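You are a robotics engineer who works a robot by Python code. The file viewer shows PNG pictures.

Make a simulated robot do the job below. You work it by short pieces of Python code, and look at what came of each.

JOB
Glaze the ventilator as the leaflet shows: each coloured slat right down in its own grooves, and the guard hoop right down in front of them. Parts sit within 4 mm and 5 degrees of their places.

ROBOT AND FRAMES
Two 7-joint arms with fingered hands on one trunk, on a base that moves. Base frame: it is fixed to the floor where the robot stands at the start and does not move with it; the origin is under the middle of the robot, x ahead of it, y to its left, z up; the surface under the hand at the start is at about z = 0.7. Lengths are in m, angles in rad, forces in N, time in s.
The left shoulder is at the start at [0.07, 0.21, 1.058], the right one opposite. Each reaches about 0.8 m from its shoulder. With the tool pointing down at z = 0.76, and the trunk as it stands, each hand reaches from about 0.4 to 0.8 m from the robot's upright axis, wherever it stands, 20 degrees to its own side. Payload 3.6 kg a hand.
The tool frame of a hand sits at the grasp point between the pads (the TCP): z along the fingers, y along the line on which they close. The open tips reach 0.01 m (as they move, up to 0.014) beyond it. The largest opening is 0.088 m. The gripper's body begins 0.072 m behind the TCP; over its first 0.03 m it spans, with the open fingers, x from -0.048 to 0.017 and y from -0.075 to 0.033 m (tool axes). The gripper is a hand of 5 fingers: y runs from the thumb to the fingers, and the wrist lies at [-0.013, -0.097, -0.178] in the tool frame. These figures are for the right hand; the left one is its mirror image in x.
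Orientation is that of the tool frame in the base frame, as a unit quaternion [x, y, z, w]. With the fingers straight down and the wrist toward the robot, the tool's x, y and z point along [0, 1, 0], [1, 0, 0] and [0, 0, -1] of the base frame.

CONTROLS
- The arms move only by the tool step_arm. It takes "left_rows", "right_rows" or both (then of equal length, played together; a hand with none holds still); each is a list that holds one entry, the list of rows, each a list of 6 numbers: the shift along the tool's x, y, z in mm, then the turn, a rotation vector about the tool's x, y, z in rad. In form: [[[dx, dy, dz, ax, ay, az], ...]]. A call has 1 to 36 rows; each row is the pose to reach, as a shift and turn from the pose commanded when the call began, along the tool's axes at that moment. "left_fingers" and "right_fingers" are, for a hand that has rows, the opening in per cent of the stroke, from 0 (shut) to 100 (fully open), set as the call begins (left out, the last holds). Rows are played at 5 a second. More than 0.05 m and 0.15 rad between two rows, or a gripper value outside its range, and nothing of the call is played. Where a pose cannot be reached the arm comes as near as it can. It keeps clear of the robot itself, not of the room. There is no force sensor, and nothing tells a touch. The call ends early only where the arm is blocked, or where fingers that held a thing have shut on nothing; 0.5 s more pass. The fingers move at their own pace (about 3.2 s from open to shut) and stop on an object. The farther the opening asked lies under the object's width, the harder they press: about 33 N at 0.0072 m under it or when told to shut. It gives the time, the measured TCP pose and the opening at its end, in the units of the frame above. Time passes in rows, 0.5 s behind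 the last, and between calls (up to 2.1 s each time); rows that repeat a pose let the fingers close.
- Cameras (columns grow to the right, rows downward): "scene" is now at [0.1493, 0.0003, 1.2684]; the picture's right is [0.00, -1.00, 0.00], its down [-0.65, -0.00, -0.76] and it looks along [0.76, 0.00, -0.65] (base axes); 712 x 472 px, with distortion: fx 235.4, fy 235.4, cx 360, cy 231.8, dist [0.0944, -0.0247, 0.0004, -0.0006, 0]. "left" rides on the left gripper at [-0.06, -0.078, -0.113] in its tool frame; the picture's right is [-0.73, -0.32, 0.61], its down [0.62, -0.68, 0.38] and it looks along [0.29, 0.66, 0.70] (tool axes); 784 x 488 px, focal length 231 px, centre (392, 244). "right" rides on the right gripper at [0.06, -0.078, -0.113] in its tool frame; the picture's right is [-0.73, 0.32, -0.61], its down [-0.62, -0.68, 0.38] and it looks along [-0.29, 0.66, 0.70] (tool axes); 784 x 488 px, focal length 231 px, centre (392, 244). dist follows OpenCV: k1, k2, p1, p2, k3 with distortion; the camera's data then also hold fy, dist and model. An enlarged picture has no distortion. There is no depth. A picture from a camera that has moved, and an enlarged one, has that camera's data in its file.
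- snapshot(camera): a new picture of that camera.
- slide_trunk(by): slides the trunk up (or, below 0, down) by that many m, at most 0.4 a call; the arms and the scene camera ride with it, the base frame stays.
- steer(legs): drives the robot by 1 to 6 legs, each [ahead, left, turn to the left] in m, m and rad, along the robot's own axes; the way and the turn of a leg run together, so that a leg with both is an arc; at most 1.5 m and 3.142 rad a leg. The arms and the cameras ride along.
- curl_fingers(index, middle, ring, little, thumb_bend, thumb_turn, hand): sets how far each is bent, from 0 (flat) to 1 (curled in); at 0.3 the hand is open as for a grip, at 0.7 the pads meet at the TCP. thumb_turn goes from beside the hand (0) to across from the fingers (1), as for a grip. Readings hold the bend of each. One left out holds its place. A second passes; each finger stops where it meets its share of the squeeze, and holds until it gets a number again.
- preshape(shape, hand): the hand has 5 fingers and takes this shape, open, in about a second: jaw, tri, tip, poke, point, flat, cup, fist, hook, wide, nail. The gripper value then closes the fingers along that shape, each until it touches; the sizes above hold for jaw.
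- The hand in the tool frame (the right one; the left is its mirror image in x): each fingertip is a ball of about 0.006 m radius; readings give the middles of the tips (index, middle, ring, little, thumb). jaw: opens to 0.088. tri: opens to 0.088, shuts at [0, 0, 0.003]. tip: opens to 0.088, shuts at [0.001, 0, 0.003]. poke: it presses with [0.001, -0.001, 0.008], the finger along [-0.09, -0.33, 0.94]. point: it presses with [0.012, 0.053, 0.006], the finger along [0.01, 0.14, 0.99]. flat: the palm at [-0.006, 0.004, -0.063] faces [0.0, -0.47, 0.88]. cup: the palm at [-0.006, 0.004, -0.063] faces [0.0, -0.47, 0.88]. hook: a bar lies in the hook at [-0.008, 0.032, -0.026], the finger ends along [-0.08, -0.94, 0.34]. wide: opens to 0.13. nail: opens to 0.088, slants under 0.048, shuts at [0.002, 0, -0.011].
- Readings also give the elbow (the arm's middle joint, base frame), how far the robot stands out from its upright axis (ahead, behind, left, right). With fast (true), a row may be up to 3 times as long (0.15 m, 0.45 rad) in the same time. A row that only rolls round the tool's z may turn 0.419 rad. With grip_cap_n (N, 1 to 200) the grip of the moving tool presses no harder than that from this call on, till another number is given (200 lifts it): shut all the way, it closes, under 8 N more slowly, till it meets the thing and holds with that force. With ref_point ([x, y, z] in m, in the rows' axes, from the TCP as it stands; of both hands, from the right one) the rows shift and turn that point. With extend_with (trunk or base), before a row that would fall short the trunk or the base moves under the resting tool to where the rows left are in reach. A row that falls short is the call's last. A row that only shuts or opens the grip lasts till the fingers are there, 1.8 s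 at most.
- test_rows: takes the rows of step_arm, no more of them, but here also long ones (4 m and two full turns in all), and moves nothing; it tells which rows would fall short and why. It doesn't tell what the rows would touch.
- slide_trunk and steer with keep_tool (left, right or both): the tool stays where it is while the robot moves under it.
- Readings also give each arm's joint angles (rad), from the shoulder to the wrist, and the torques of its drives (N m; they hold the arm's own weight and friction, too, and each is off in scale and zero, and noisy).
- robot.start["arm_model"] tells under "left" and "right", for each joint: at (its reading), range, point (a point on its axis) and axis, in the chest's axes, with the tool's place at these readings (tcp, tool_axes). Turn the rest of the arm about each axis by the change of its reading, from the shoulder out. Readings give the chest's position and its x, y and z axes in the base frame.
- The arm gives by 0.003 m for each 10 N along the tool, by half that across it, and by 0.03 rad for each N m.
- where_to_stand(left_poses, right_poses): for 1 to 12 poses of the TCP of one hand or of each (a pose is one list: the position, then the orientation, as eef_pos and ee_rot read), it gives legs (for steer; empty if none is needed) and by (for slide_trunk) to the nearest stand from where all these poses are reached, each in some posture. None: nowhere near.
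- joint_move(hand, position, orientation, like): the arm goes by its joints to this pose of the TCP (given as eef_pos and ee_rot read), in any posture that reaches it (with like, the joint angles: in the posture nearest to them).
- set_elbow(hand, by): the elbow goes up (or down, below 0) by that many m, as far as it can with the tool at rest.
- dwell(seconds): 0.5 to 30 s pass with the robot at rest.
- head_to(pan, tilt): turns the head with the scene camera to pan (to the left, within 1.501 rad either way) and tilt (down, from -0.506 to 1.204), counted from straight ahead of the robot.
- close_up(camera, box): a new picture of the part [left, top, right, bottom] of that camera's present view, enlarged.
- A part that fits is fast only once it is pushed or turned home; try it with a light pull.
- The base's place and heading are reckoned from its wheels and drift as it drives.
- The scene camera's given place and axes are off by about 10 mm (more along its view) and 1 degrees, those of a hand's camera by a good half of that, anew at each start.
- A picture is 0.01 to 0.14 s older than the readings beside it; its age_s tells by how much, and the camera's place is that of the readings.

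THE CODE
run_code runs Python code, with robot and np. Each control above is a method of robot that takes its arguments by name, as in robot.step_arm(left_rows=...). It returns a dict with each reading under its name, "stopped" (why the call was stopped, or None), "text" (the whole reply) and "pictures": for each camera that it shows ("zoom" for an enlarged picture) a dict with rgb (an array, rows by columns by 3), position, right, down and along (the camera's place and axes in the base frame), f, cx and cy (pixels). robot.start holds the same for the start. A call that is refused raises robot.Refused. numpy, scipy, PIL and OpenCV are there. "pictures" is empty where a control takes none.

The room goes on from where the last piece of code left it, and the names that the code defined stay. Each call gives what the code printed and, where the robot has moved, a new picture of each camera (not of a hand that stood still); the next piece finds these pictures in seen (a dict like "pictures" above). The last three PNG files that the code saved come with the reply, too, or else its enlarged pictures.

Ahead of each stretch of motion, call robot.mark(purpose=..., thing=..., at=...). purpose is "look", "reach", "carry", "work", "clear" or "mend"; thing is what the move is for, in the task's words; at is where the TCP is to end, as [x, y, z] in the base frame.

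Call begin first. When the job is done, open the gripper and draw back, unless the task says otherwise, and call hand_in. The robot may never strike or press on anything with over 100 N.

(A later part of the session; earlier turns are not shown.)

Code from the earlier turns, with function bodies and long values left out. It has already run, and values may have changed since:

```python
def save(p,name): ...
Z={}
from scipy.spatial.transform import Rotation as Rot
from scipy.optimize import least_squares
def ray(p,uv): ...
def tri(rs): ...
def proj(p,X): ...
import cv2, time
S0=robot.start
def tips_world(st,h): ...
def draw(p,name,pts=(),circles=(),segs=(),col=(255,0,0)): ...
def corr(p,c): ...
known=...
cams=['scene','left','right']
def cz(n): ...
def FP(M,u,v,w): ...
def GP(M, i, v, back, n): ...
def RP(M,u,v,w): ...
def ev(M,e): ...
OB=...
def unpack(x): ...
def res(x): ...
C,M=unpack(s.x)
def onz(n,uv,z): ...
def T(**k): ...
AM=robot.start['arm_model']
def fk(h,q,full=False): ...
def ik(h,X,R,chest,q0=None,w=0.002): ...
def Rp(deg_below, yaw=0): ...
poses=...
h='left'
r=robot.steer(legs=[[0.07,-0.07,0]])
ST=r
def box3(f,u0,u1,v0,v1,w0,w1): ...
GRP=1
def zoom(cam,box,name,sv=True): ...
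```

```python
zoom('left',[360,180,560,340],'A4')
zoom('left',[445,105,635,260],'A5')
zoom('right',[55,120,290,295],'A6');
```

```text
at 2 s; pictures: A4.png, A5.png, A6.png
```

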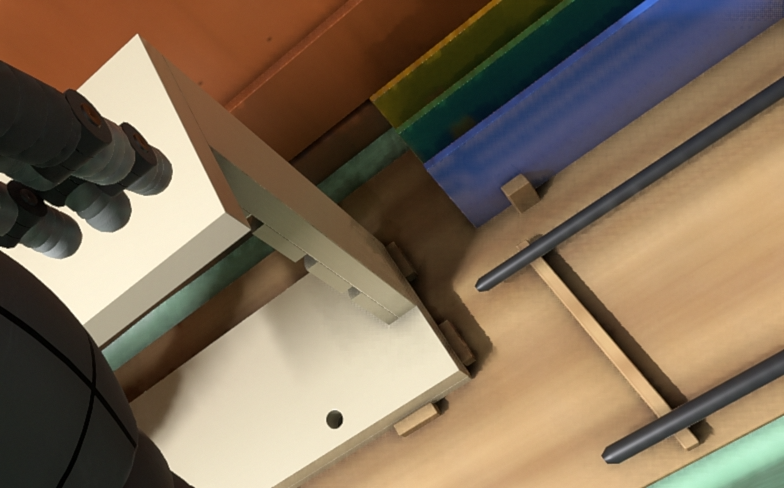

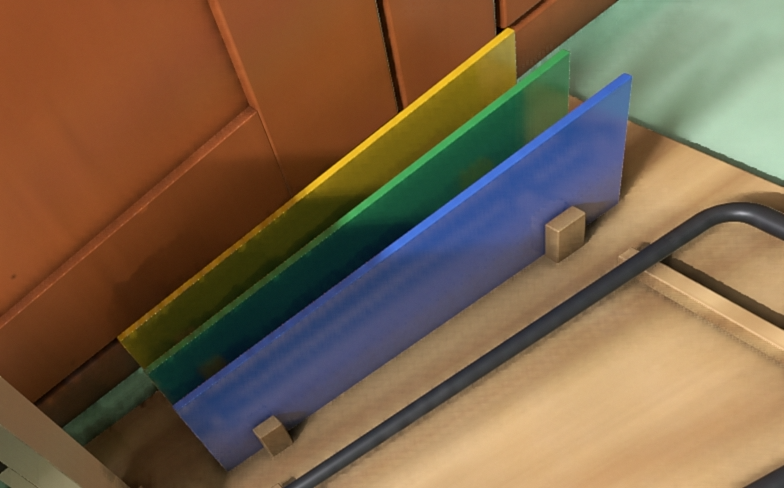

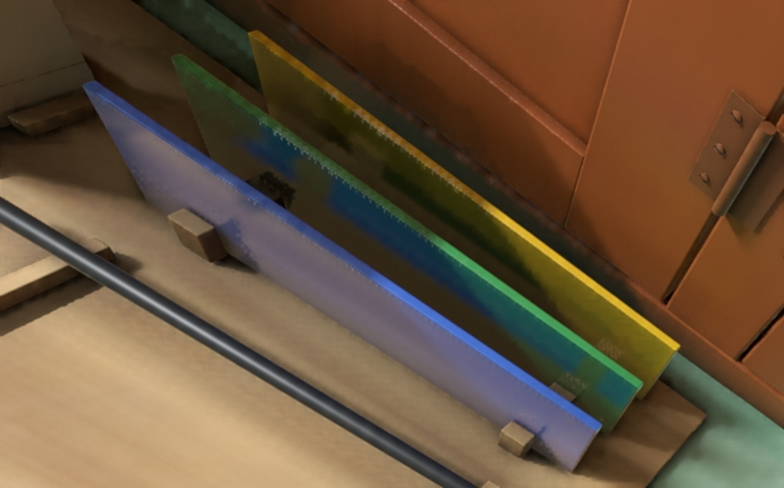

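```python
M0=dict(M);M0.update(st=0.0044,lean=0.,hx=.568,hy=.117,hz=.723,hyaw=-0.009,hL=.302)
def HP(M,u,v,w=0):
    c,s=np.cos(M['hyaw']),np.sin(M['hyaw'])
    return np.array([M['hx']+c*u-s*v,M['hy']+s*u+c*v,M['hz']+w])
def env(M):
    d=dict(M);d.update(F=lambda *a:FP(M,*a),G=lambda *a:GP(M,*a),R=lambda *a:RP(M,*a),HP=lambda *a:HP(M,*a));return d
def ev(M,e): return eval(e,env(M))
OB=[(k,e.replace('R(-sp-st/2,L,-SW','R(-sp-st/2+lean,L,-SW').replace('R(-sp-st/2,-L,-SW','R(-sp-st/2+lean,-L,-SW'),uv) for k,e,uv in OB if not (k=='b' and e=='F(0,-W,0)') and not (k=='g6' and e=='F(D,-W,0)')]
OB+=[('A1','F(0,W,H)',(142,147)),('A1','F(0,W,H-T)',(163,171)),('A1','F(D,W,H)',(295,34)),('A1','F(Hu,Hv,H)',(316.5,126.5)),('A1','F(Hu,-Hv,H)',(526.5,122.5)),('A1','F(0,-W,H)',(673,136)),('A1','F(0,-W,H-T)',(682,161)),
('A1','F(Hu,Hv,0)',(525,398.5)),('A1','F(Hu,-Hv,0)',(679.5,396.5)),('A1','F(0,W,0)',(402,418)),('A1','F(Pu,Wi,0)',(464,363)),('A1','F(D,Wi,0)',(511,296)),
('A1','G(0,Wi,0,0)',(492,294.5)),('A1','G(1,Wi,0,0)',(457,246)),('A1','G(2,Wi,0,0)',(418.5,191)),
('A2','F(D,-W,H)',(401,28)),('A2','F(0,-W,H)',(338,137)),('A2','F(0,-W,H-T)',(347,162)),('A2','F(Hu,-Hv,H)',(195.5,123.5)),('A2','F(Hu,Hv,0)',(194,393.5)),('A2','F(Hu,-Hv,0)',(345,391.5)),('A2','F(Pu,-Wi,0)',(439,354)),('A2','F(Pu,-W,0)',(465,353)),('A2','F(0,-W,0)',(453,408)),
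('A3','R(-sp-st/2,L,0)',(136,107)),('A3','R(-sp-st/2,-L,0)',(544,101)),('A3','R(-st/2,L,0)',(145,71)),('A3','R(-st/2,-L,0)',(537,64)),('A3','R(sp-st/2,L,0)',(153,37)),('A3','R(sp-st/2,-L,0)',(530,30)),('A3','R(-sp-st/2+lean,L,-SW)',(161,206)),('A3','R(-sp-st/2+lean,-L,-SW)',(532,200)),
('A4','F(D,-W,H)',(138,34)),('A4','F(0,-W,H)',(226,212)),('A4','F(0,-W,H-T)',(251,229)),('A4','F(Hu,-Hv,0)',(334.5,419.5)),('A4','F(Pu,-W,0)',(416,306)),('A4','F(Pu,-Wi,0)',(390,325)),('A4','F(0,-W,0)',(459,370)),
('A5','R(-sp-st/2,L,0)',(175,411)),('A5','R(-sp-st/2,-L,0)',(633,75)),('A5','R(-st/2,L,0)',(147,375)),('A5','R(-st/2,-L,0)',(570,52)),('A5','R(sp-st/2,L,0)',(120,342)),('A5','R(sp-st/2,-L,0)',(515,31)),('A5','R(-sp-st/2+lean,L,-SW)',(227,470)),('A5','R(-sp-st/2+lean,-L,-SW)',(620,201)),
('A6','R(-sp-st/2,L,0)',(82,85)),('A6','R(-sp-st/2,-L,0)',(599,432)),('A6','R(-st/2,L,0)',(171,58)),('A6','R(-st/2,-L,0)',(639,389)),('A6','R(sp-st/2,L,0)',(248,34)),('A6','R(sp-st/2,-L,0)',(676,351)),('A6','R(-sp-st/2+lean,-L,-SW)',(571,473)),
('s1','R(-sp+st/2,-L,0)',(587,193)),('s1','R(st/2,-L,0)',(363,138)),('s1','R(sp+st/2,-L,0)',(163,88)),
('s2','HP(Hv,0)',(98,129)),('e','HP(Hv,0)',(95,211)),('g4','HP(Hv,0)',(614,316)),('s2','HP(-Hv,0)',(75,290)),('f','HP(-Hv,0)',(70,158)),('i','HP(-Hv,0)',(192,444)),
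('A3','HP(Hv,0)',(111,244)),('A3','HP(-Hv,0)',(69,418)),('A4','HP(Hv,0)',(477,287)),('A4','HP(-Hv,0)',(604,457)),
]
fixed={'st','hL'}
def gcorr(p,C,N,odo):
    q=corr(p,C[p['cam']]+N.get((p['grp'],p['cam']),np.zeros(6)))
    if p['grp']==0:
        Rz=Rot.from_euler('z',odo[2]).as_matrix()
        q['position']=Rz@q['position']+[odo[0],odo[1],0]
        for k in ('right','down','along'): q[k]=Rz@q[k]
    return q
N={};odo=np.zeros(3)
def cz(n): return gcorr(Z[n],C,N,odo)
def BA(verbose=True):
    global C,M,N,odo
    keys=[k for k in M0 if k not in fixed]
    OBc=[(k,compile(e,'','eval'),np.array(uv)) for k,e,uv in OB]
    gs=sorted(set((Z[o[0]]['grp'],Z[o[0]]['cam']) for o in OB))
    nk=len(keys)
    def unpack(x):
        C={c:x[6*i:6*i+6] for i,c in enumerate(cams)}
        M=dict(M0);M.update(zip(keys,x[18:18+nk]));odo=x[18+nk:21+nk]
        N={g:x[21+nk+6*i:27+nk+6*i] for i,g in enumerate(gs)}
        return C,M,N,odo
    def res(x):
        C,M,N,odo=unpack(x);r=[];E=env(M)
        Q={k:gcorr(Z[k],C,N,odo) for k in set(o[0] for o in OB)}
        for k,e,uv in OBc: r.append((proj(Q[k],eval(e,E))-uv)/max(1.2,Q[k]['f']/2000))
        Q={k:corr(Z[k],C[Z[k]['cam']]) for k in set(o[0] for o in known)}
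        for k,X,uv in known:
            s=Q[k]['f']*(0.002 if Z[k]['cam']=='scene' else 0.001)/np.linalg.norm(X-Q[k]['position'])
            r.append((proj(Q[k],X)-uv)/s)
        for c in cams:
            s=1 if c=='scene' else 0.6
            r.append(C[c]/(s*np.array([.008,.008,.02,.017,.017,.017])))
        for g in gs: r.append(N[g]/(np.array([.0008]*3+[.0012]*3)*(0.5 if g[1]=='scene' else 1)))
        r.append(odo/np.array([.002,.002,.003]))
        return np.concatenate(r)
    MM=dict(M0);MM.update(M)
    x0=np.concatenate([C[c] for c in cams]+[[MM[k] for k in keys],odo]+[N.get(g,np.zeros(6)) for g in gs])
    s=least_squares(res,x0,loss='soft_l1',x_scale=0.01,max_nfev=25)
    C,M,N,odo=unpack(s.x)
    sd=np.sqrt(np.diag(np.linalg.inv(s.jac.T@s.jac)))
    if verbose:
        print(C,sd[:18]);print(s.cost,odo);print({g:np.round(v*1000,1) for g,v in N.items()})
        print('; '.join(f'{k} {M[k]:.4f}±{e:.4f}' for k,e in zip(keys,sd[18:])))
        for i,o in enumerate(OB):
            if np.abs(s.fun[2*i:2*i+2]).max()>2: print(o,s.fun[2*i:2*i+2])
t=time.time();BA();print(time.time()-t)
```

```text
{'scene': array([-0.0045, -0.0039,  0.0026, -0.003 , -0.0091,  0.027 ]), 'left': array([-0.0027, -0.0018,  0.014 ,  0.0037,  0.0066, -0.0141]), 'right': array([-0.0022,  0.0013, -0.0009,  0.0017,  0.0098, -0.0057])} [0.0015 0.0009 0.0009 0.0015 0.0026 0.002  0.0006 0.0007 0.0011 0.0026 0.0019 0.0023 0.0006 0.0009 0.0013 0.0036 0.0023 0.0024]
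87.01821818223978 [-0.0006 -0.0007 -0.0005]
{(0, 'left'): array([-1.1, -0.1,  0.1,  1.1, -0.3, -0.3]), (0, 'right'): array([ 0. ,  0.2, -0.3, -0.3, -0. , -0.2]), (0, 'scene'): array([ 0.1, -0.1, -0.1,  0.1, -0. , -0.1]), (1, 'left'): array([ 0.3,  0.4, -0.3, -1.3,  0.3,  0.2]), (1, 'right'): array([-0.3, -1.2,  0.3,  0.6,  0.1,  0.2]), (1, 'scene'): array([ 0.1,  0.2,  0.2, -0.2,  0.2,  0.2])}
fx 0.5914±0.0017; fy 0.3047±0.0017; fz 0.7297±0.0026; yaw -0.0126±0.0032; W 0.1496±0.0007; Wg 0.1351±0.0007; Wi 0.1269±0.0006; D 0.1214±0.0007; Pu 0.0506±0.0003; H 0.2650±0.0013; T 0.0177±0.0003; Hu 0.0159±0.0003; Hv 0.0608±0.0003; a 0.6962±0.0046; ue 0.1077±0.0006; we 0.0188±0.0003; pitch 0.0586±0.0003; gw 0.0062±0.0003; mu 0.0730±0.0004; ml 0.0600±0.0004; cl 0.0668±0.0005; rx 0.7095±0.0018; ry -0.0414±0.0007; rz 0.8042±0.0022; ryaw -0.0141±0.0033; L 0.1323±0.0006; SW 0.0985±0.0010; sp 0.0342±0.0002; lean -0.0008±0.0005; hx 0.5695±0.0015; hy 0.1169±0.0010; hz 0.7208±0.0027; hyaw -0.0127±0.0054
('h', 'R(-sp-st/2,L,0)', (208, 366)) [1.3107 4.6942]
('h', 'R(-sp-st/2,-L,0)', (602, 64)) [ 0.6271 -2.1756]
('h', 'R(-st/2,L,0)', (184, 343)) [-0.7352  2.6945]
('h', 'R(sp-st/2,-L,0)', (501, 39)) [ 0.6419 -2.0169]
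('c', 'R(-sp-st/2+lean,L,-SW)', (85, 298)) [-1.127  -2.2561]
('f', 'HP(-Hv,0)', (70, 158)) [ 0.9276 -2.4815]
('i', 'HP(-Hv,0)', (192, 444)) [0.0592 2.9601]
('A4', 'HP(-Hv,0)', (604, 457)) [1.0622 2.776 ]
2.736330270767212
at 2 s; pictures: none, as the robot has not moved
```

```python
from scipy.interpolate import PchipInterpolator
def meas(st,h='left'): return np.array(st[h+'_eef_pos']),Rot.from_quat(st[h+'_ee_rot']).as_matrix()
CMD=list(meas(ST))
LOG=[]
def mkrows(wps,step=0.03,astep=0.11,nmin=2,hold=0):
    X0,R0=CMD
    Pp=[np.zeros(6)]+[np.concatenate([R0.T@(np.array(X)-X0),Rot.from_matrix(R0.T@R).as_rotvec()]) for X,R in wps]
    Pp=np.array(Pp)
    d=[max(np.linalg.norm(b[:3]-a[:3])/step,(Rot.from_rotvec(a[3:]).inv()*Rot.from_rotvec(b[3:])).magnitude()/astep,1e-3) for a,b in zip(Pp[:-1],Pp[1:])]
    s=np.concatenate([[0],np.cumsum(d)])
    f=PchipInterpolator(s,Pp,axis=0)
    n=max(nmin,int(np.ceil(s[-1]))+(2 if s[-1]>2 else 0))
    v=np.array([min(1,(i+0.8)/2.2,(n-i-0.3)/2.2) for i in range(n)]);t=np.cumsum(v)/v.sum()*s[-1]
    rows=f(t);rows[-1]=Pp[-1];rows[:,:3]*=1000
    rows=[list(map(float,r)) for r in rows]
    return rows+[rows[-1]]*hold
def report(r):
    X,R=meas(r)
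    print('t',r['time'],'stopped',r['stopped'],'pos',X,'err mm',np.round((X-CMD[0])*1000,1),'rot err',np.round(Rot.from_matrix(R@CMD[1].T).as_rotvec(),4))
    print(' q',r['left_joint angles'],'elbow',r['left_elbow'],'chest',r['chest position'])
    print(' tau',r['left_joint torques'],'w',r['left_gripper_width'],'bend',r['left_bend'])
    print(' tips',r['left_fingertips'])
def go(wps,fingers=None,test=False,step=0.03,astep=0.11,nmin=2,hold=0,**kw):
    global CMD,ST,GRP
    rows=mkrows(wps,step,astep,nmin,hold)
    if test:
        r=robot.test_rows(left_rows=[rows]);print(len(rows),r['text']);return rows
    if fingers is not None: kw['left_fingers']=fingers
    r=robot.step_arm(left_rows=[rows],**kw)
    CMD=[np.array(wps[-1][0],float),wps[-1][1]];ST=r;GRP+=1;LOG.append((GRP,CMD,r))
    report(r);return r
RY=Rp(90,M['ryaw'])
wp=[([0.56,0.03,1.02],RY),([0.68,-0.035,0.90],RY),([0.7095,-0.0414,0.83],RY)]
go(wp,test=True);
```

```text
16 every row is in reach
left fingertips at the last pose, as now bent (base frame): [[0.758, -0.046, 0.828], [0.759, -0.032, 0.827], [0.759, -0.018, 0.83], [0.757, -0.005, 0.847], [0.659, -0.04, 0.829]]
at 2 s; pictures: scene
```

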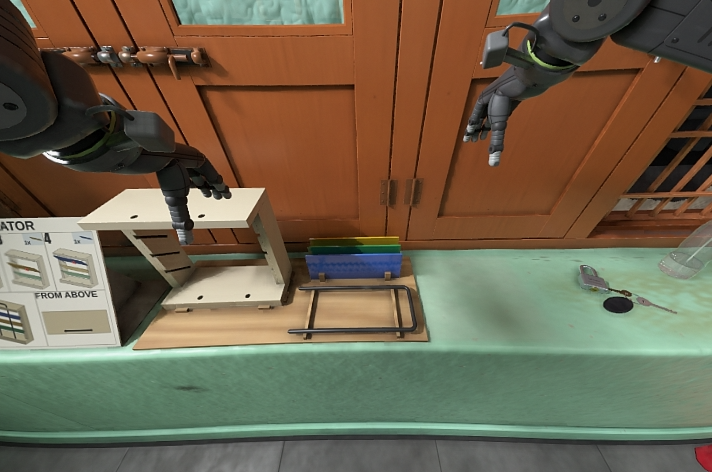

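```python
robot.mark(purpose='reach',thing='green slat',at=[0.7095,-0.0414,0.795])
go(wp,fingers=17)
def zat(cam,X,half,name,sv=True):
    # zoom round a world point
    p=dict(robot.snapshot(camera=cam)['pictures'][cam]);q=corr(p,C[cam])
    u=proj(q,np.array(X))
    if cam=='scene':
        x=(u-[p['cx'],p['cy']])/p['f'];r2=x@x;u=x*(1+0.0944*r2-0.0247*r2*r2)*p['f']+[p['cx'],p['cy']]
    Hh,Ww=p['rgb'].shape[:2];hh=half*0.63
    u=[np.clip(u[0],half,Ww-half),np.clip(u[1],hh,Hh-hh)]
    return zoom(cam,[u[0]-half,u[1]-hh,u[0]+half,u[1]+hh],name,sv)
zat('right',CMD[0]+[0,0,0.01],90,'B1');zat('scene',CMD[0],60,'B2');zat('left',CMD[0],130,'B3');
```

```text
t 6.5 stopped None pos [ 0.7086 -0.0408  0.83  ] err mm [-0.9  0.6  0. ] rot err [0.0029 0.0056 0.0028]
 q [1.833, 0.223, -2.142, 1.375, 1.25, -0.883, 1.37] elbow [0.4382, 0.188, 1.1222] chest [0.0746, -0.0703, 1.0573]
 tau [15.26, 0.98, 4.9, -1.86, -0.27, 0.12, -0.06] w 0.0145 bend [0.63, 0.63, 0.63, 0.63, 0.63, 1.0]
 tips [[-0.005, 0.0143, 0.0041], [0.0091, 0.0129, 0.0028], [0.0232, 0.0141, 0.0], [0.0357, 0.0164, -0.0106], [0.0005, -0.0143, 0.0017]]
at 7 s; pictures: scene, left, B1.png, B2.png, B3.png
```

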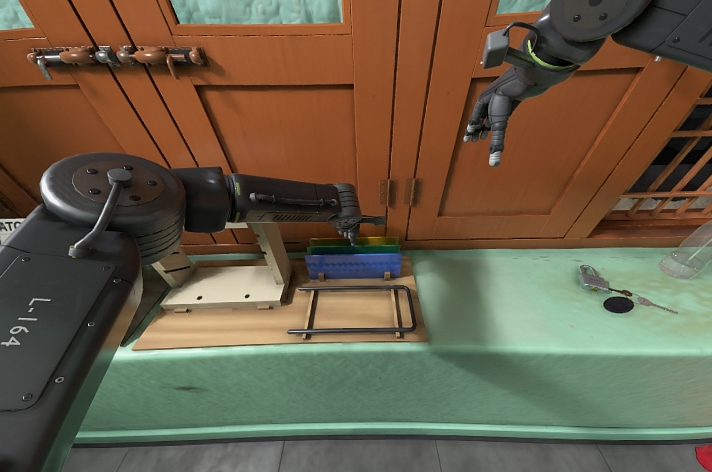

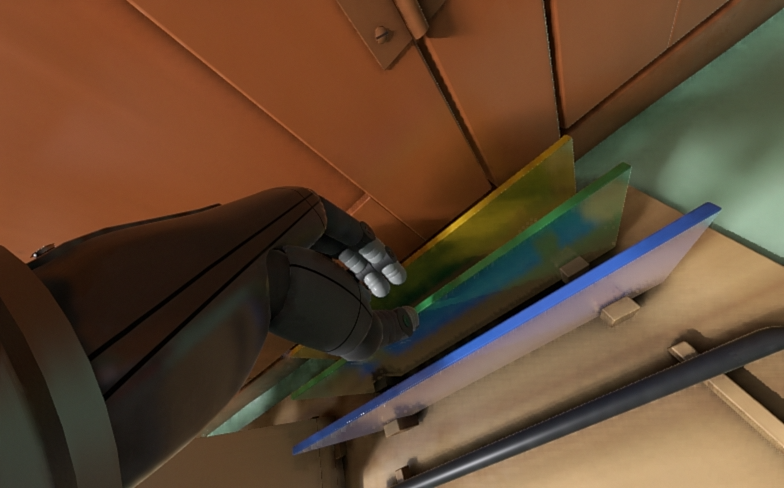

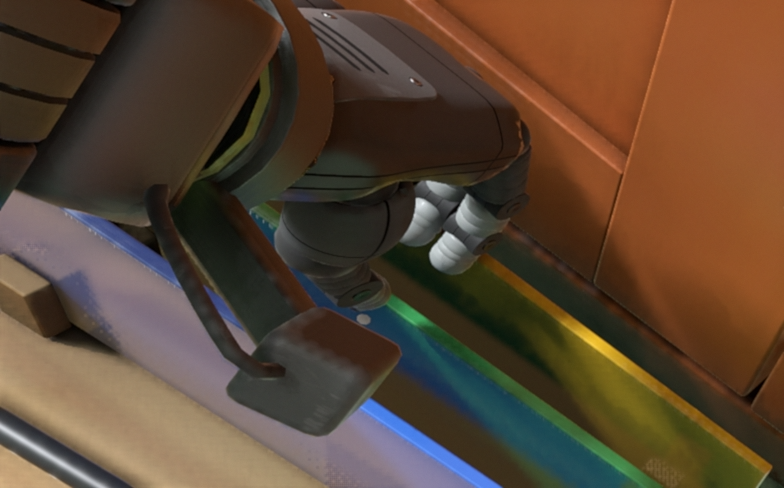

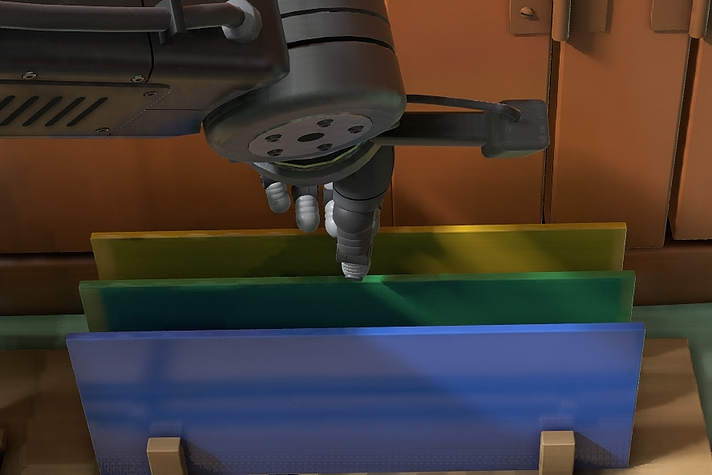

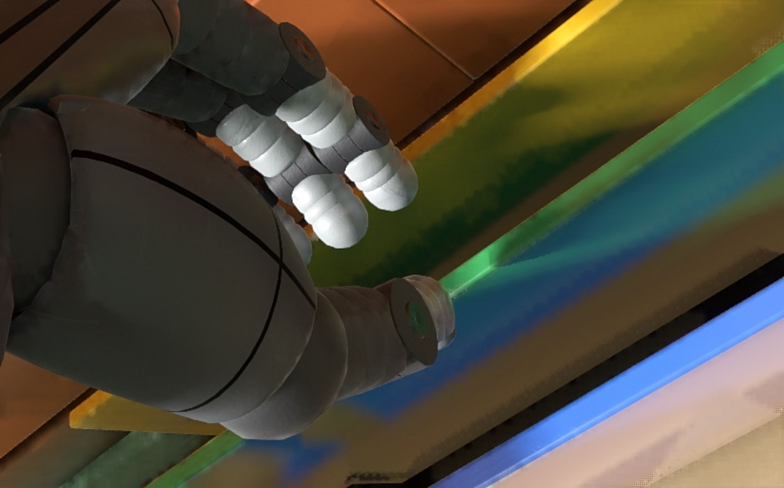

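```python
zoom('left',[540,120,740,245],'B4');zoom('left',[265,335,445,465],'B5');zat('right',CMD[0]+[0,0,0.01],45,'B6');
```

```text
at 7 s; pictures: B4.png, B5.png, B6.png
```

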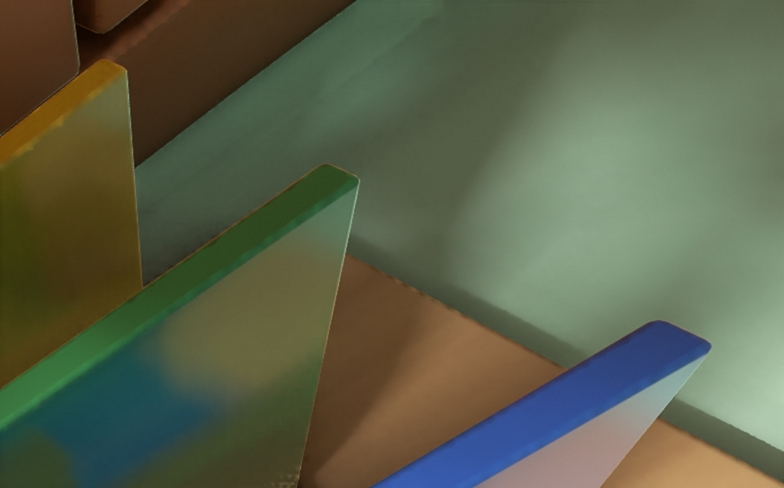

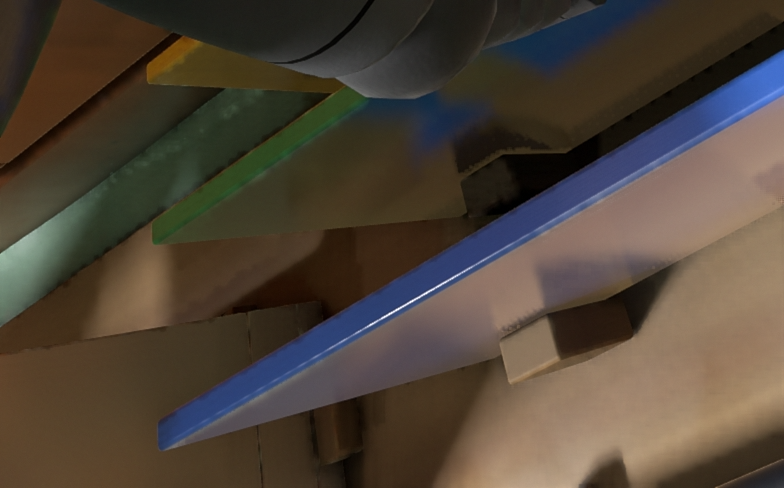

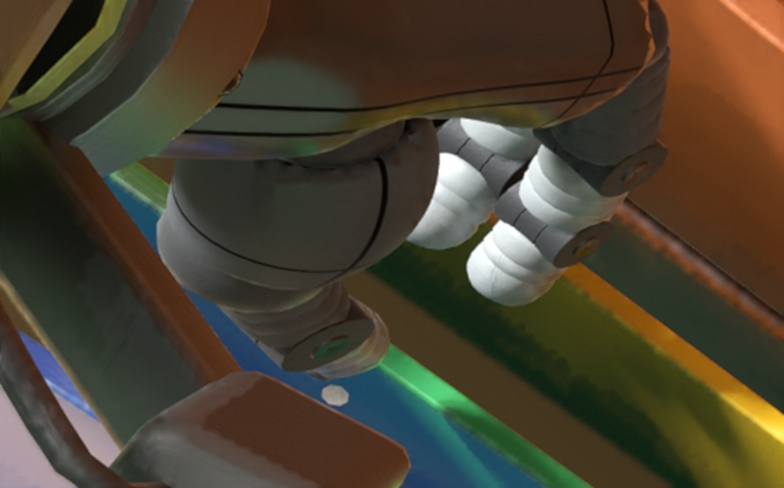

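```python
OB=[o for o in OB if not (o[0]=='h' and o[1]=='R(-sp-st/2,L,0)')]
OB+=[('B4','R(-sp-st/2,-L,0)',(714,346)),('B4','R(-sp+st/2,-L,0)',(658,318)),('B4','R(-st/2,-L,0)',(361,179)),('B4','R(st/2,-L,0)',(326,162)),('B4','R(sp-st/2,-L,0)',(128,69)),('B4','R(sp+st/2,-L,0)',(103,57)),
('B5','R(-sp-st/2,L,0)',(160,451)),('B5','R(-sp+st/2,L,0)',(158,421)),('B5','R(-st/2,L,0)',(153,245)),('B5','R(st/2,L,0)',(152,222)),('B5','R(sp-st/2,L,0)',(148,84)),('B5','R(sp+st/2,L,0)',(147,66)),
('B2','R(-sp-st/2,L,0)',(66,339)),('B2','R(-sp-st/2,-L,0)',(646,328)),('B2','R(-st/2,L,0)',(79,286)),('B2','R(-st/2,-L,0)',(636,275)),('B2','R(sp-st/2,L,0)',(91,237)),('B2','R(sp-st/2,-L,0)',(627,227))]
TW=tips_world(ST,'left')
known+=[('B3',TW[0],(392,186)),('B3',TW[1],(342,223))]
fixed={'hL'}
BA()
def tool(X,st=None):
    P_,R_=meas(st or ST);return R_.T@(X-P_)
for n,k in dict(tip=dict(B3=(392,186),B6=(505,270)),dip=dict(B3=(372,120),B6=(586,247)),pip=dict(B3=(302,51),B6=(637,171)),ip=dict(B3=(414,320),B6=(331,347))).items():
    X,e=T(**k);print(n,tool(X),e)
print('green top',tool(RP(M,0,0,0)))
```

```text
{'scene': array([-0.0042, -0.0044,  0.003 , -0.0031, -0.01  ,  0.0263]), 'left': array([-0.0021, -0.0026,  0.0123,  0.0017,  0.0066, -0.0146]), 'right': array([-0.0023,  0.0012, -0.0026,  0.0026,  0.0079, -0.0076])} [0.0015 0.0008 0.0008 0.0014 0.0024 0.0019 0.0005 0.0006 0.0012 0.0024 0.0017 0.0022 0.0007 0.0009 0.0013 0.0035 0.0022 0.0024]
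90.40933659283473 [-0.0003 -0.0012 -0.0004]
{(0, 'left'): array([-0.9, -0.1, -0.2,  2. , -0.6, -0.7]), (0, 'right'): array([-0.3,  0.2, -0.4, -0.3,  0.1, -0.2]), (0, 'scene'): array([ 0.2, -0.2, -0.1,  0.3,  0.1, -0.1]), (1, 'left'): array([ 0.3,  0.6, -0.6, -0.9,  0.3, -0.1]), (1, 'right'): array([-0.8, -1.1,  0.1,  0.7, -0.3,  0.1]), (1, 'scene'): array([-0. ,  0.1,  0.1, -0.2,  0. ,  0.2]), (2, 'left'): array([ 0.7, -0.7,  0.4, -0.2,  0.3,  0.6]), (2, 'scene'): array([-0. ,  0. ,  0.1, -0.1,  0. ,  0.1])}
fx 0.5879±0.0016; fy 0.3014±0.0013; fz 0.7353±0.0018; yaw -0.0112±0.0031; W 0.1481±0.0005; Wg 0.1338±0.0005; Wi 0.1256±0.0004; D 0.1202±0.0006; Pu 0.0500±0.0003; H 0.2624±0.0009; T 0.0175±0.0003; Hu 0.0157±0.0003; Hv 0.0602±0.0003; a 0.6964±0.0045; ue 0.1066±0.0005; we 0.0186±0.0003; pitch 0.0581±0.0002; gw 0.0061±0.0003; mu 0.0722±0.0004; ml 0.0594±0.0003; cl 0.0661±0.0004; rx 0.7054±0.0013; ry -0.0411±0.0006; rz 0.8089±0.0015; ryaw -0.0116±0.0030; L 0.1311±0.0004; SW 0.0976±0.0009; sp 0.0339±0.0001; st 0.0044±0.0001; lean -0.0008±0.0005; hx 0.5665±0.0013; hy 0.1155±0.0009; hz 0.7265±0.0020; hyaw -0.0115±0.0053
('h', 'R(-sp-st/2,-L,0)', (602, 64)) [ 0.7673 -2.1896]
('h', 'R(-st/2,L,0)', (184, 343)) [-0.6335  2.9158]
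('h', 'R(sp-st/2,-L,0)', (501, 39)) [ 0.5948 -2.0056]
('c', 'R(-sp-st/2+lean,-L,-SW)', (584, 290)) [-1.2584 -2.0006]
('f', 'HP(-Hv,0)', (70, 158)) [ 0.9108 -2.7183]
('i', 'HP(-Hv,0)', (192, 444)) [0.0952 3.0397]
('A4', 'HP(-Hv,0)', (604, 457)) [1.0138 2.7858]
tip [-0.0062  0.0136  0.0026] [0.1 0.1]
dip [-0.0144  0.0197 -0.0105] [0.6 0.6]
pip [-0.0156  0.0269 -0.0297] [0.7 0.7]
ip [-0.0143 -0.0273 -0.0262] [0. 0.]
green top [-0.0004 -0.0031  0.0212]
at 7 s; pictures: none, as the robot has not moved
```

```python
def truetool(n):
    p=Z[n];q=cz(n);q0=corr(p,C['left'])
    R1=np.stack([q['right'],q['down'],q['along']],1);R0=np.stack([q0['right'],q0['down'],q0['along']],1)
    D=R1@R0.T;X,R=meas(p['st'])
    return q['position']+D@(X-q0['position']),D@R
Xt,Rt=truetool('B4');print(Xt,Xt-CMD[0])
tgt=RP(M,0,0,-0.014)-(Xt-CMD[0]);print(tgt)
RY=Rp(90,M['ryaw'])
robot.mark(purpose='reach',thing='green slat',at=[float(v) for v in tgt])
go([(tgt+[0,0,0.024],RY),(tgt,RY)],step=0.01)
zat('right',CMD[0]+[0,0,0.01],55,'C1');zat('left',CMD[0],130,'C2');zoom('left',[560,90,784,230],'C3');
```

```text
[ 0.7091 -0.0417  0.8296] [-0.0004 -0.0003 -0.0004]
[ 0.7059 -0.0408  0.7953]
t 8.4 stopped None pos [ 0.7034 -0.0401  0.7964] err mm [-2.5  0.7  1.1] rot err [0.0043 0.0042 0.0003]
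 q [1.752, 0.229, -2.131, 1.37, 1.148, -0.878, 1.422] elbow [0.4445, 0.1829, 1.0969] chest [0.0746, -0.0714, 1.0575]
 tau [13.8, 1.12, 4.28, -2.33, -0.44, 0.08, -0.03] w 0.0142 bend [0.63, 0.65, 0.63, 0.63, 0.63, 1.0]
 tips [[-0.005, 0.0143, 0.0041], [0.0089, 0.0104, 0.0035], [0.0232, 0.0141, 0.0], [0.0357, 0.0164, -0.0106], [0.0006, -0.0144, 0.0029]]
at 8 s; pictures: scene, left, C1.png, C2.png, C3.png
```

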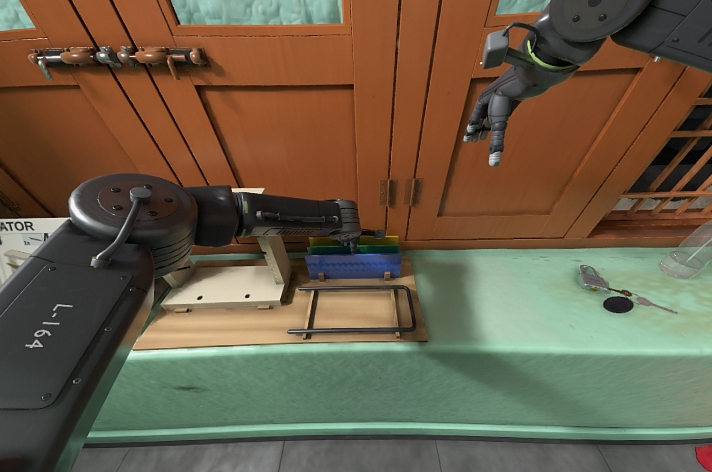

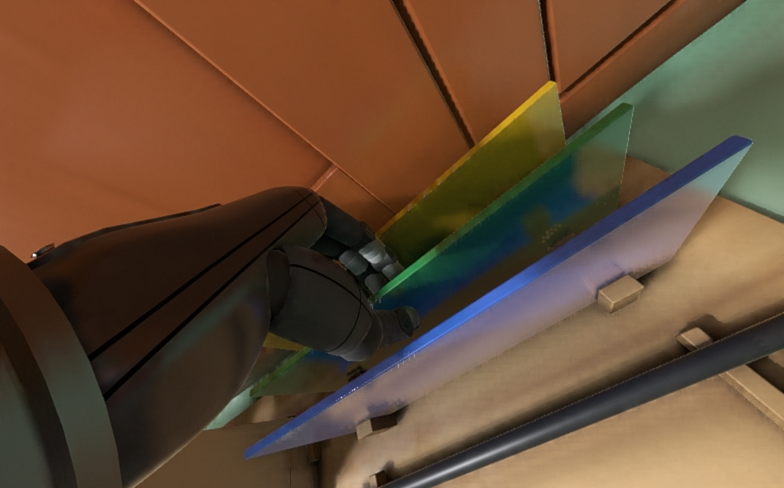

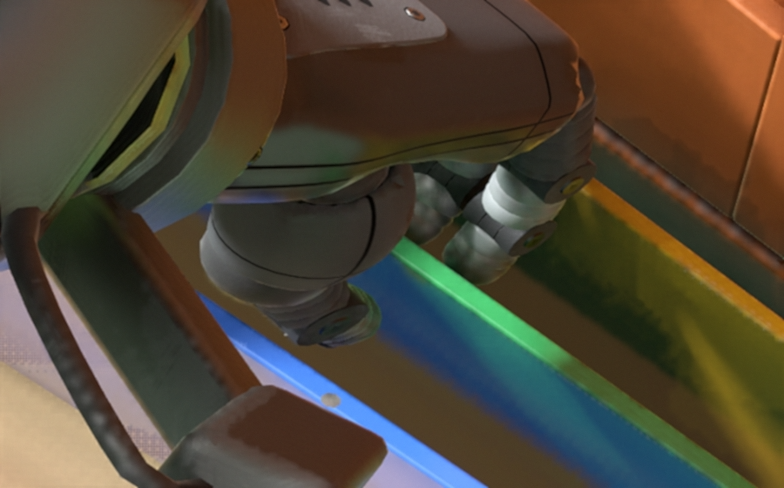

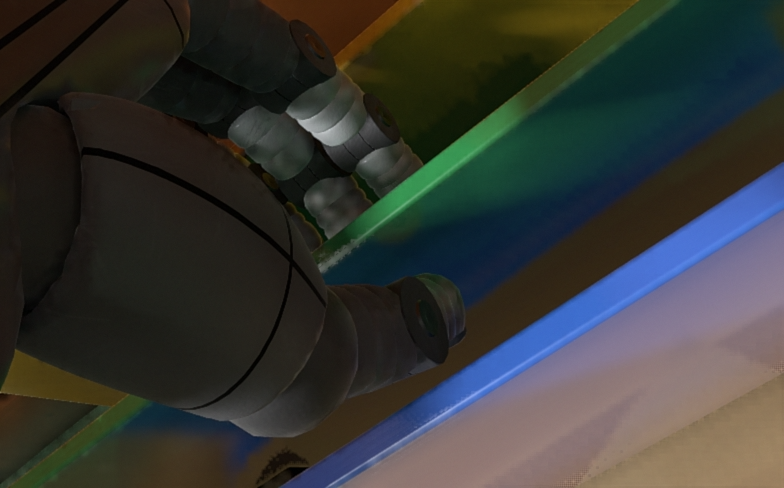

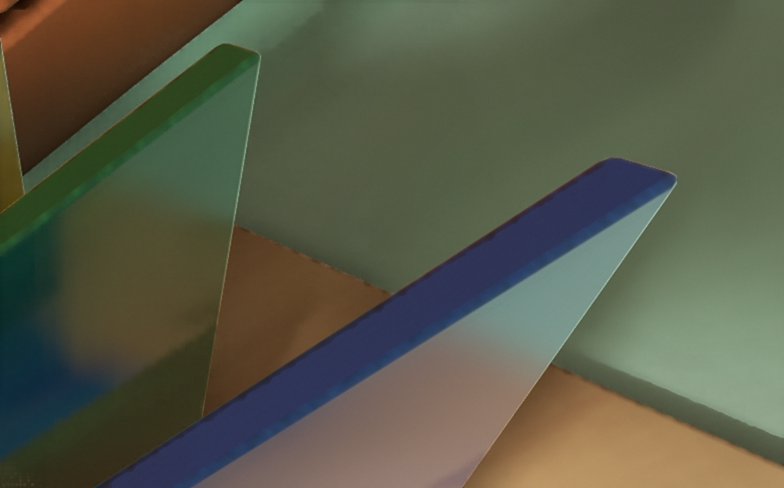

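```python
zoom('left',[500,60,660,160],'C4');zoom('left',[220,330,420,470],'C5')
for n in ('C4','C5','C2'):
    segs=[]
    for u in (-M['sp'],0,M['sp']): segs+=box3(lambda *a:RP(M,*a),u-M['st']/2,u+M['st']/2,-M['L'],M['L'],-M['SW'],0)
    draw(cz(n),n+'o',segs=segs,circles=[(X,.006) for X in tips_world(ST,'left')])
```

```text
at 8 s; pictures: C4o.png, C5o.png, C2o.png
```

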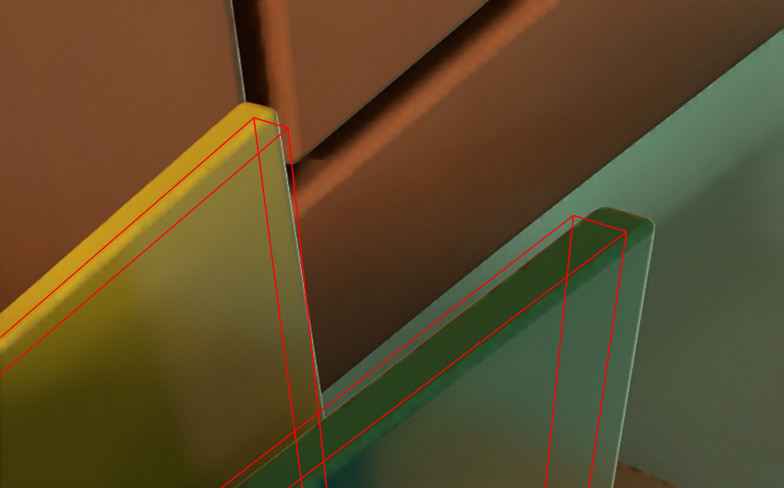

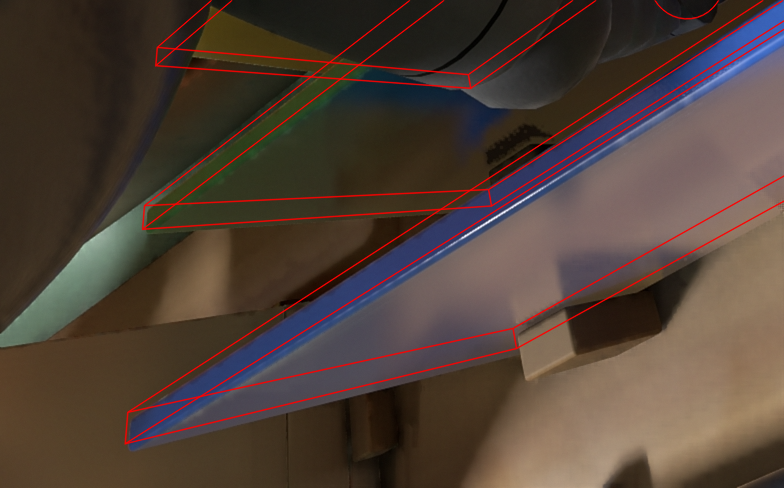

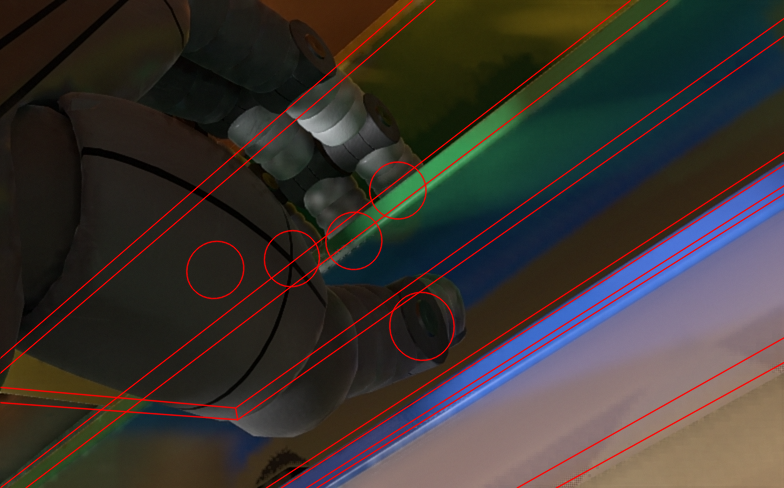

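```python
robot.mark(purpose='reach',thing='green slat',at=[float(v) for v in CMD[0]])
go([(CMD[0],CMD[1])],fingers=0,nmin=1)
zoom('left',[500,60,660,160],'D1');zat('left',CMD[0],130,'D2');
```

```text
t 9.9 stopped None pos [ 0.706  -0.0393  0.7954] err mm [0.1 1.5 0.1] rot err [ 0.0029  0.0056 -0.0082]
 q [1.751, 0.229, -2.131, 1.368, 1.152, -0.871, 1.41] elbow [0.4437, 0.1837, 1.0974] chest [0.0736, -0.0719, 1.0578]
 tau [15.53, 1.37, 5.21, -1.81, -0.27, -0.04, 0.21] w 0.0002 bend [0.71, 0.71, 0.7, 0.71, 0.69, 1.0]
 tips [[-0.0053, 0.0033, 0.0032], [0.0098, 0.0037, 0.0027], [0.0238, 0.0042, 0.0015], [0.036, 0.0032, -0.0097], [0.0003, -0.0089, 0.0022]]
at 10 s; pictures: scene, left, D1.png, D2.png
```

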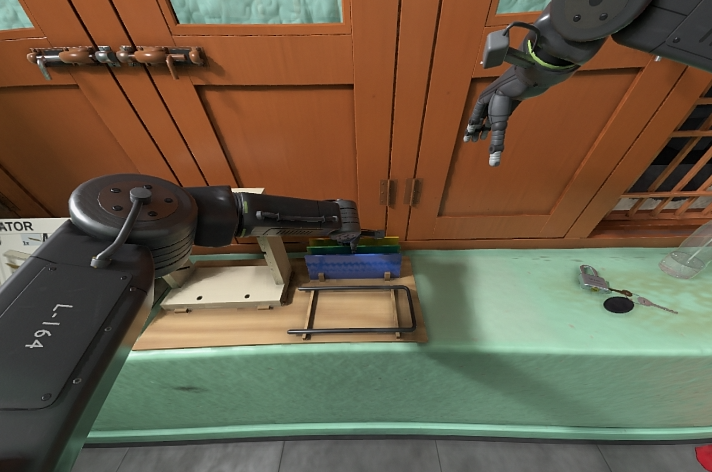

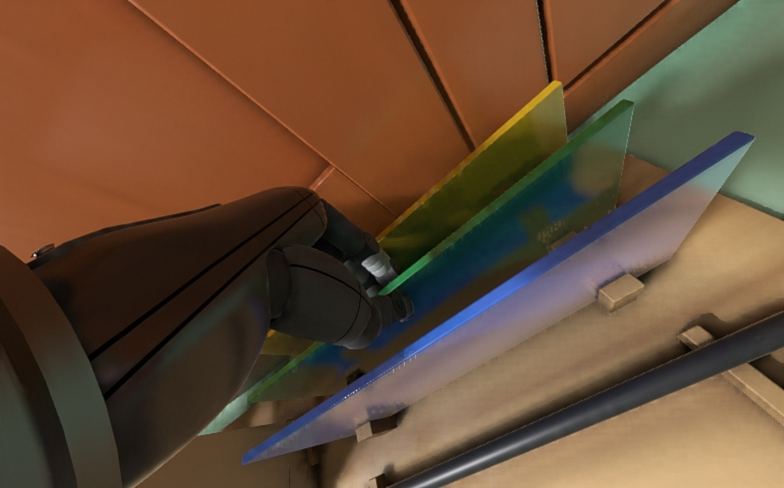

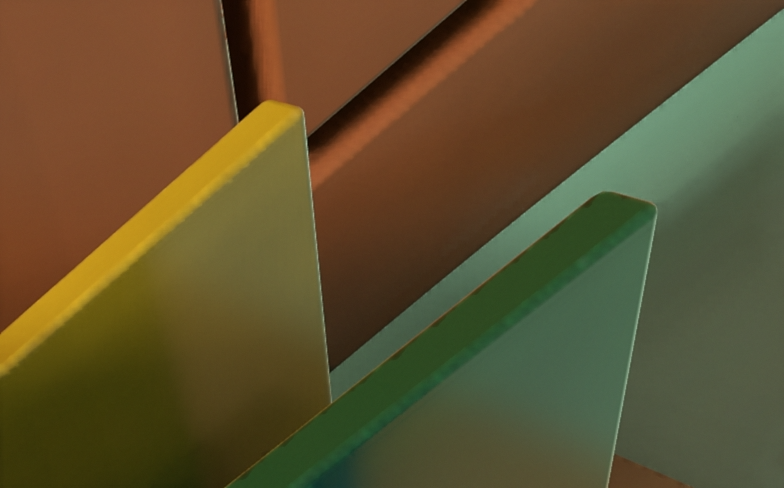

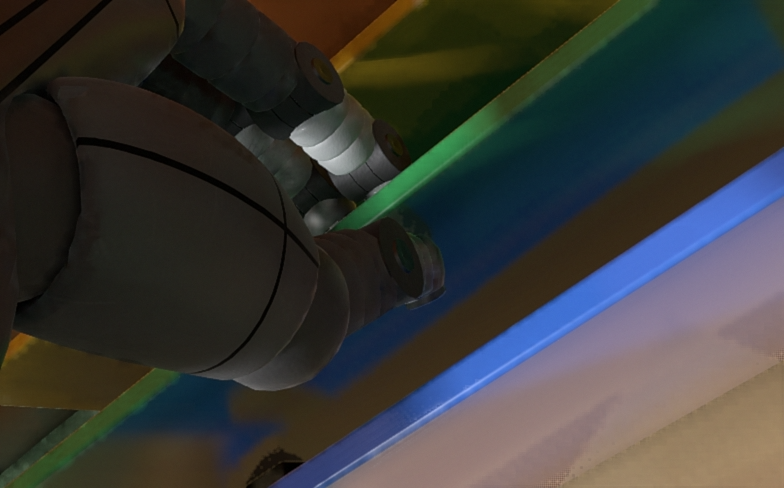

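```python
robot.mark(purpose='carry',thing='green slat',at=[0.63,0.302,0.808])
go([(CMD[0]+[0,0,0.115],CMD[1])],step=0.016)
zoom('scene',[280,170,430,290],'E1');zoom('right',[0,20,330,300],'E2');
```

```text
t 12.2 stopped None pos [ 0.7074 -0.0408  0.9105] err mm [1.5 0.  0.2] rot err [0.0014 0.0014 0.0059]
 q [1.929, 0.274, -2.011, 1.401, 1.347, -1.026, 1.248] elbow [0.4309, 0.1979, 1.1534] chest [0.0756, -0.0702, 1.0581]
 tau [16.87, 1.13, 6.35, -2.74, -0.48, 0.2, -0.05] w 0.0002 bend [0.67, 0.71, 0.72, 0.72, 0.7, 1.0]
 tips [[-0.005, 0.006, 0.0035], [0.0109, 0.0017, 0.0029], [0.0229, -0.0011, 0.0003], [0.0347, 0.0013, -0.0108], [-0.0013, -0.0056, 0.0018]]
at 12 s; pictures: scene, left, E1.png, E2.png
```

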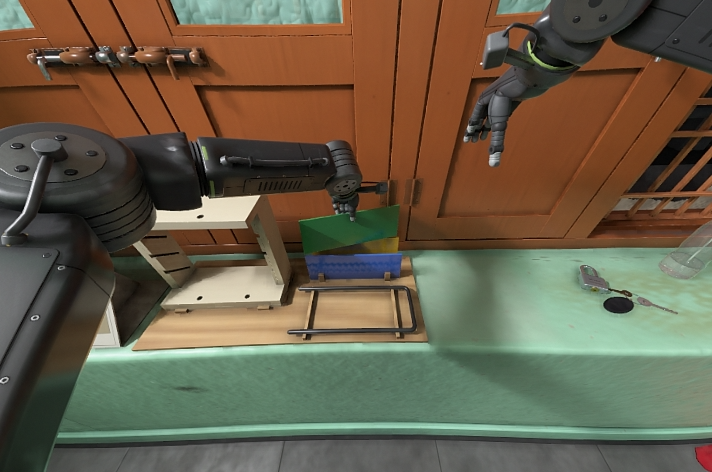

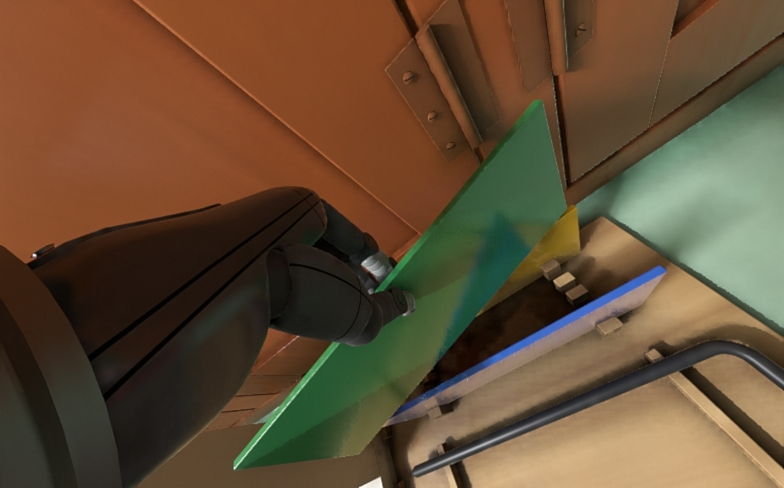

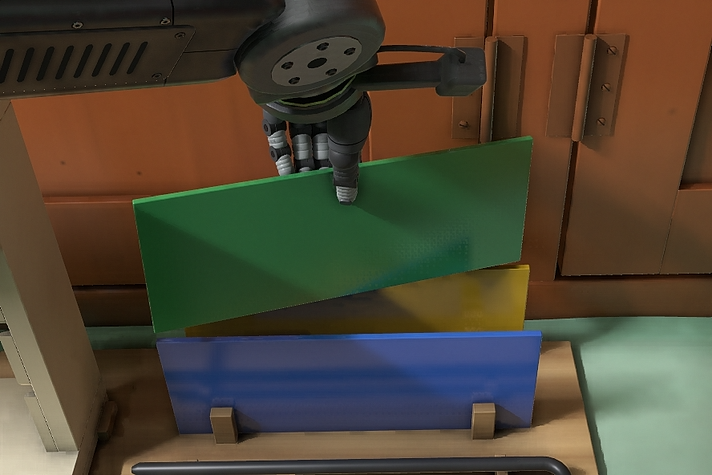

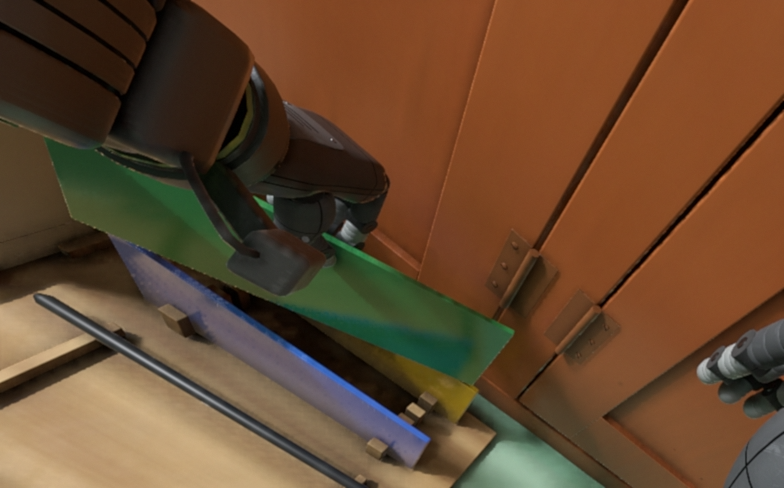

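```python
zoom('left',[440,85,680,235],'E3');zoom('left',[215,350,415,480],'E4');
```

```text
at 12 s; pictures: E3.png, E4.png
```

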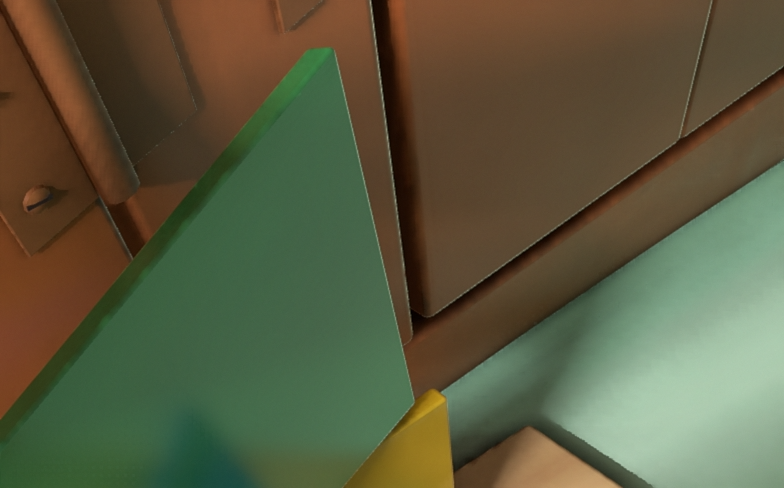

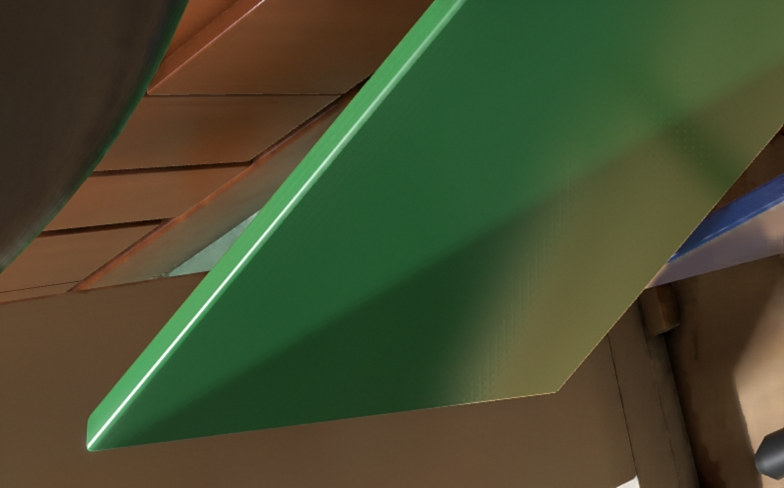

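```python
def SP(X,R,c,MM=None):
    MM=MM or M
    return X+R@np.array([c[0]*MM['L'],c[1]*MM['st']/2,c[2]*MM['SW']])
def fitslat(ob,X0=None,R0=None,freeW=False):
    if X0 is None: X0,R0=meas(Z[ob[0][0]]['st'])
    Q={o[0]:cz(o[0]) for o in ob}
    def f(x):
        X=X0+x[:3];R=R0@Rot.from_rotvec(x[3:6]).as_matrix();MM=dict(M);MM['SW']+=x[6]
        return np.concatenate([proj(Q[n],SP(X,R,c,MM))-uv for n,c,uv in ob]+[[x[6]*(1 if freeW else 1e6)]])
    s=least_squares(f,np.zeros(7),x_scale=0.01)
    print('res',np.round(s.fun,1),'SW',M['SW']+s.x[6])
    return X0+s.x[:3],R0@Rot.from_rotvec(s.x[3:6]).as_matrix()
def inhand(X,R,n):
    Xt,Rt=truetool(n);h=(Rt.T@(X-Xt),Rt.T@R);print('in hand',h[0],np.degrees(Rot.from_matrix(h[1]).as_rotvec()));return h
ob=[('E3',(-1,-1,0),(333,47)),('E3',(-1,1,0),(306,49)),('E3',(-1,-1,1),(414,401)),('E4',(1,-1,0),(87,452)),('E4',(1,1,0),(88,418)),('E4',(1,-1,1),(556,392))]
X,R=fitslat(ob,freeW=True);IH=inhand(X,R,'E3')
ob2=[('E1',(1,-1,0),(133,204)),('E1',(-1,-1,0),(534,140)),('E1',(1,-1,1),(155,335)),('E1',(-1,-1,1),(520,260)),('E2',(-1,-1,0),(513,335)),('E2',(-1,-1,1),(471,386)),('E2',(1,-1,1),(70,216))]
X,R=fitslat(ob+ob2,freeW=True);inhand(X,R,'E3');
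```

```text
res [-0.7 -0.1  0.7 -0.2 -0.1  0.4 -0.2  0.   0.5  0.  -0.3  0.1  0. ] SW 0.09914622955557369
in hand [-0.0012  0.0011 -0.0124] [  6.193    2.6809 -18.3233]
res [-0.2 -0.2  1.1 -0.3 -0.4  0.6  0.  -0.   0.7 -0.1  0.4 -0.  -0.1 -0.8 -1.2 -1.1 -0.6 -1.7 -0.6  0.9  0.2 -2.   1.  -1.7 -2.1  0.3  0. ] SW 0.09931464453450801
in hand [-0.0015  0.0012 -0.0123] [  6.1668   2.7496 -18.3725]
at 12 s; pictures: none, as the robot has not moved
```

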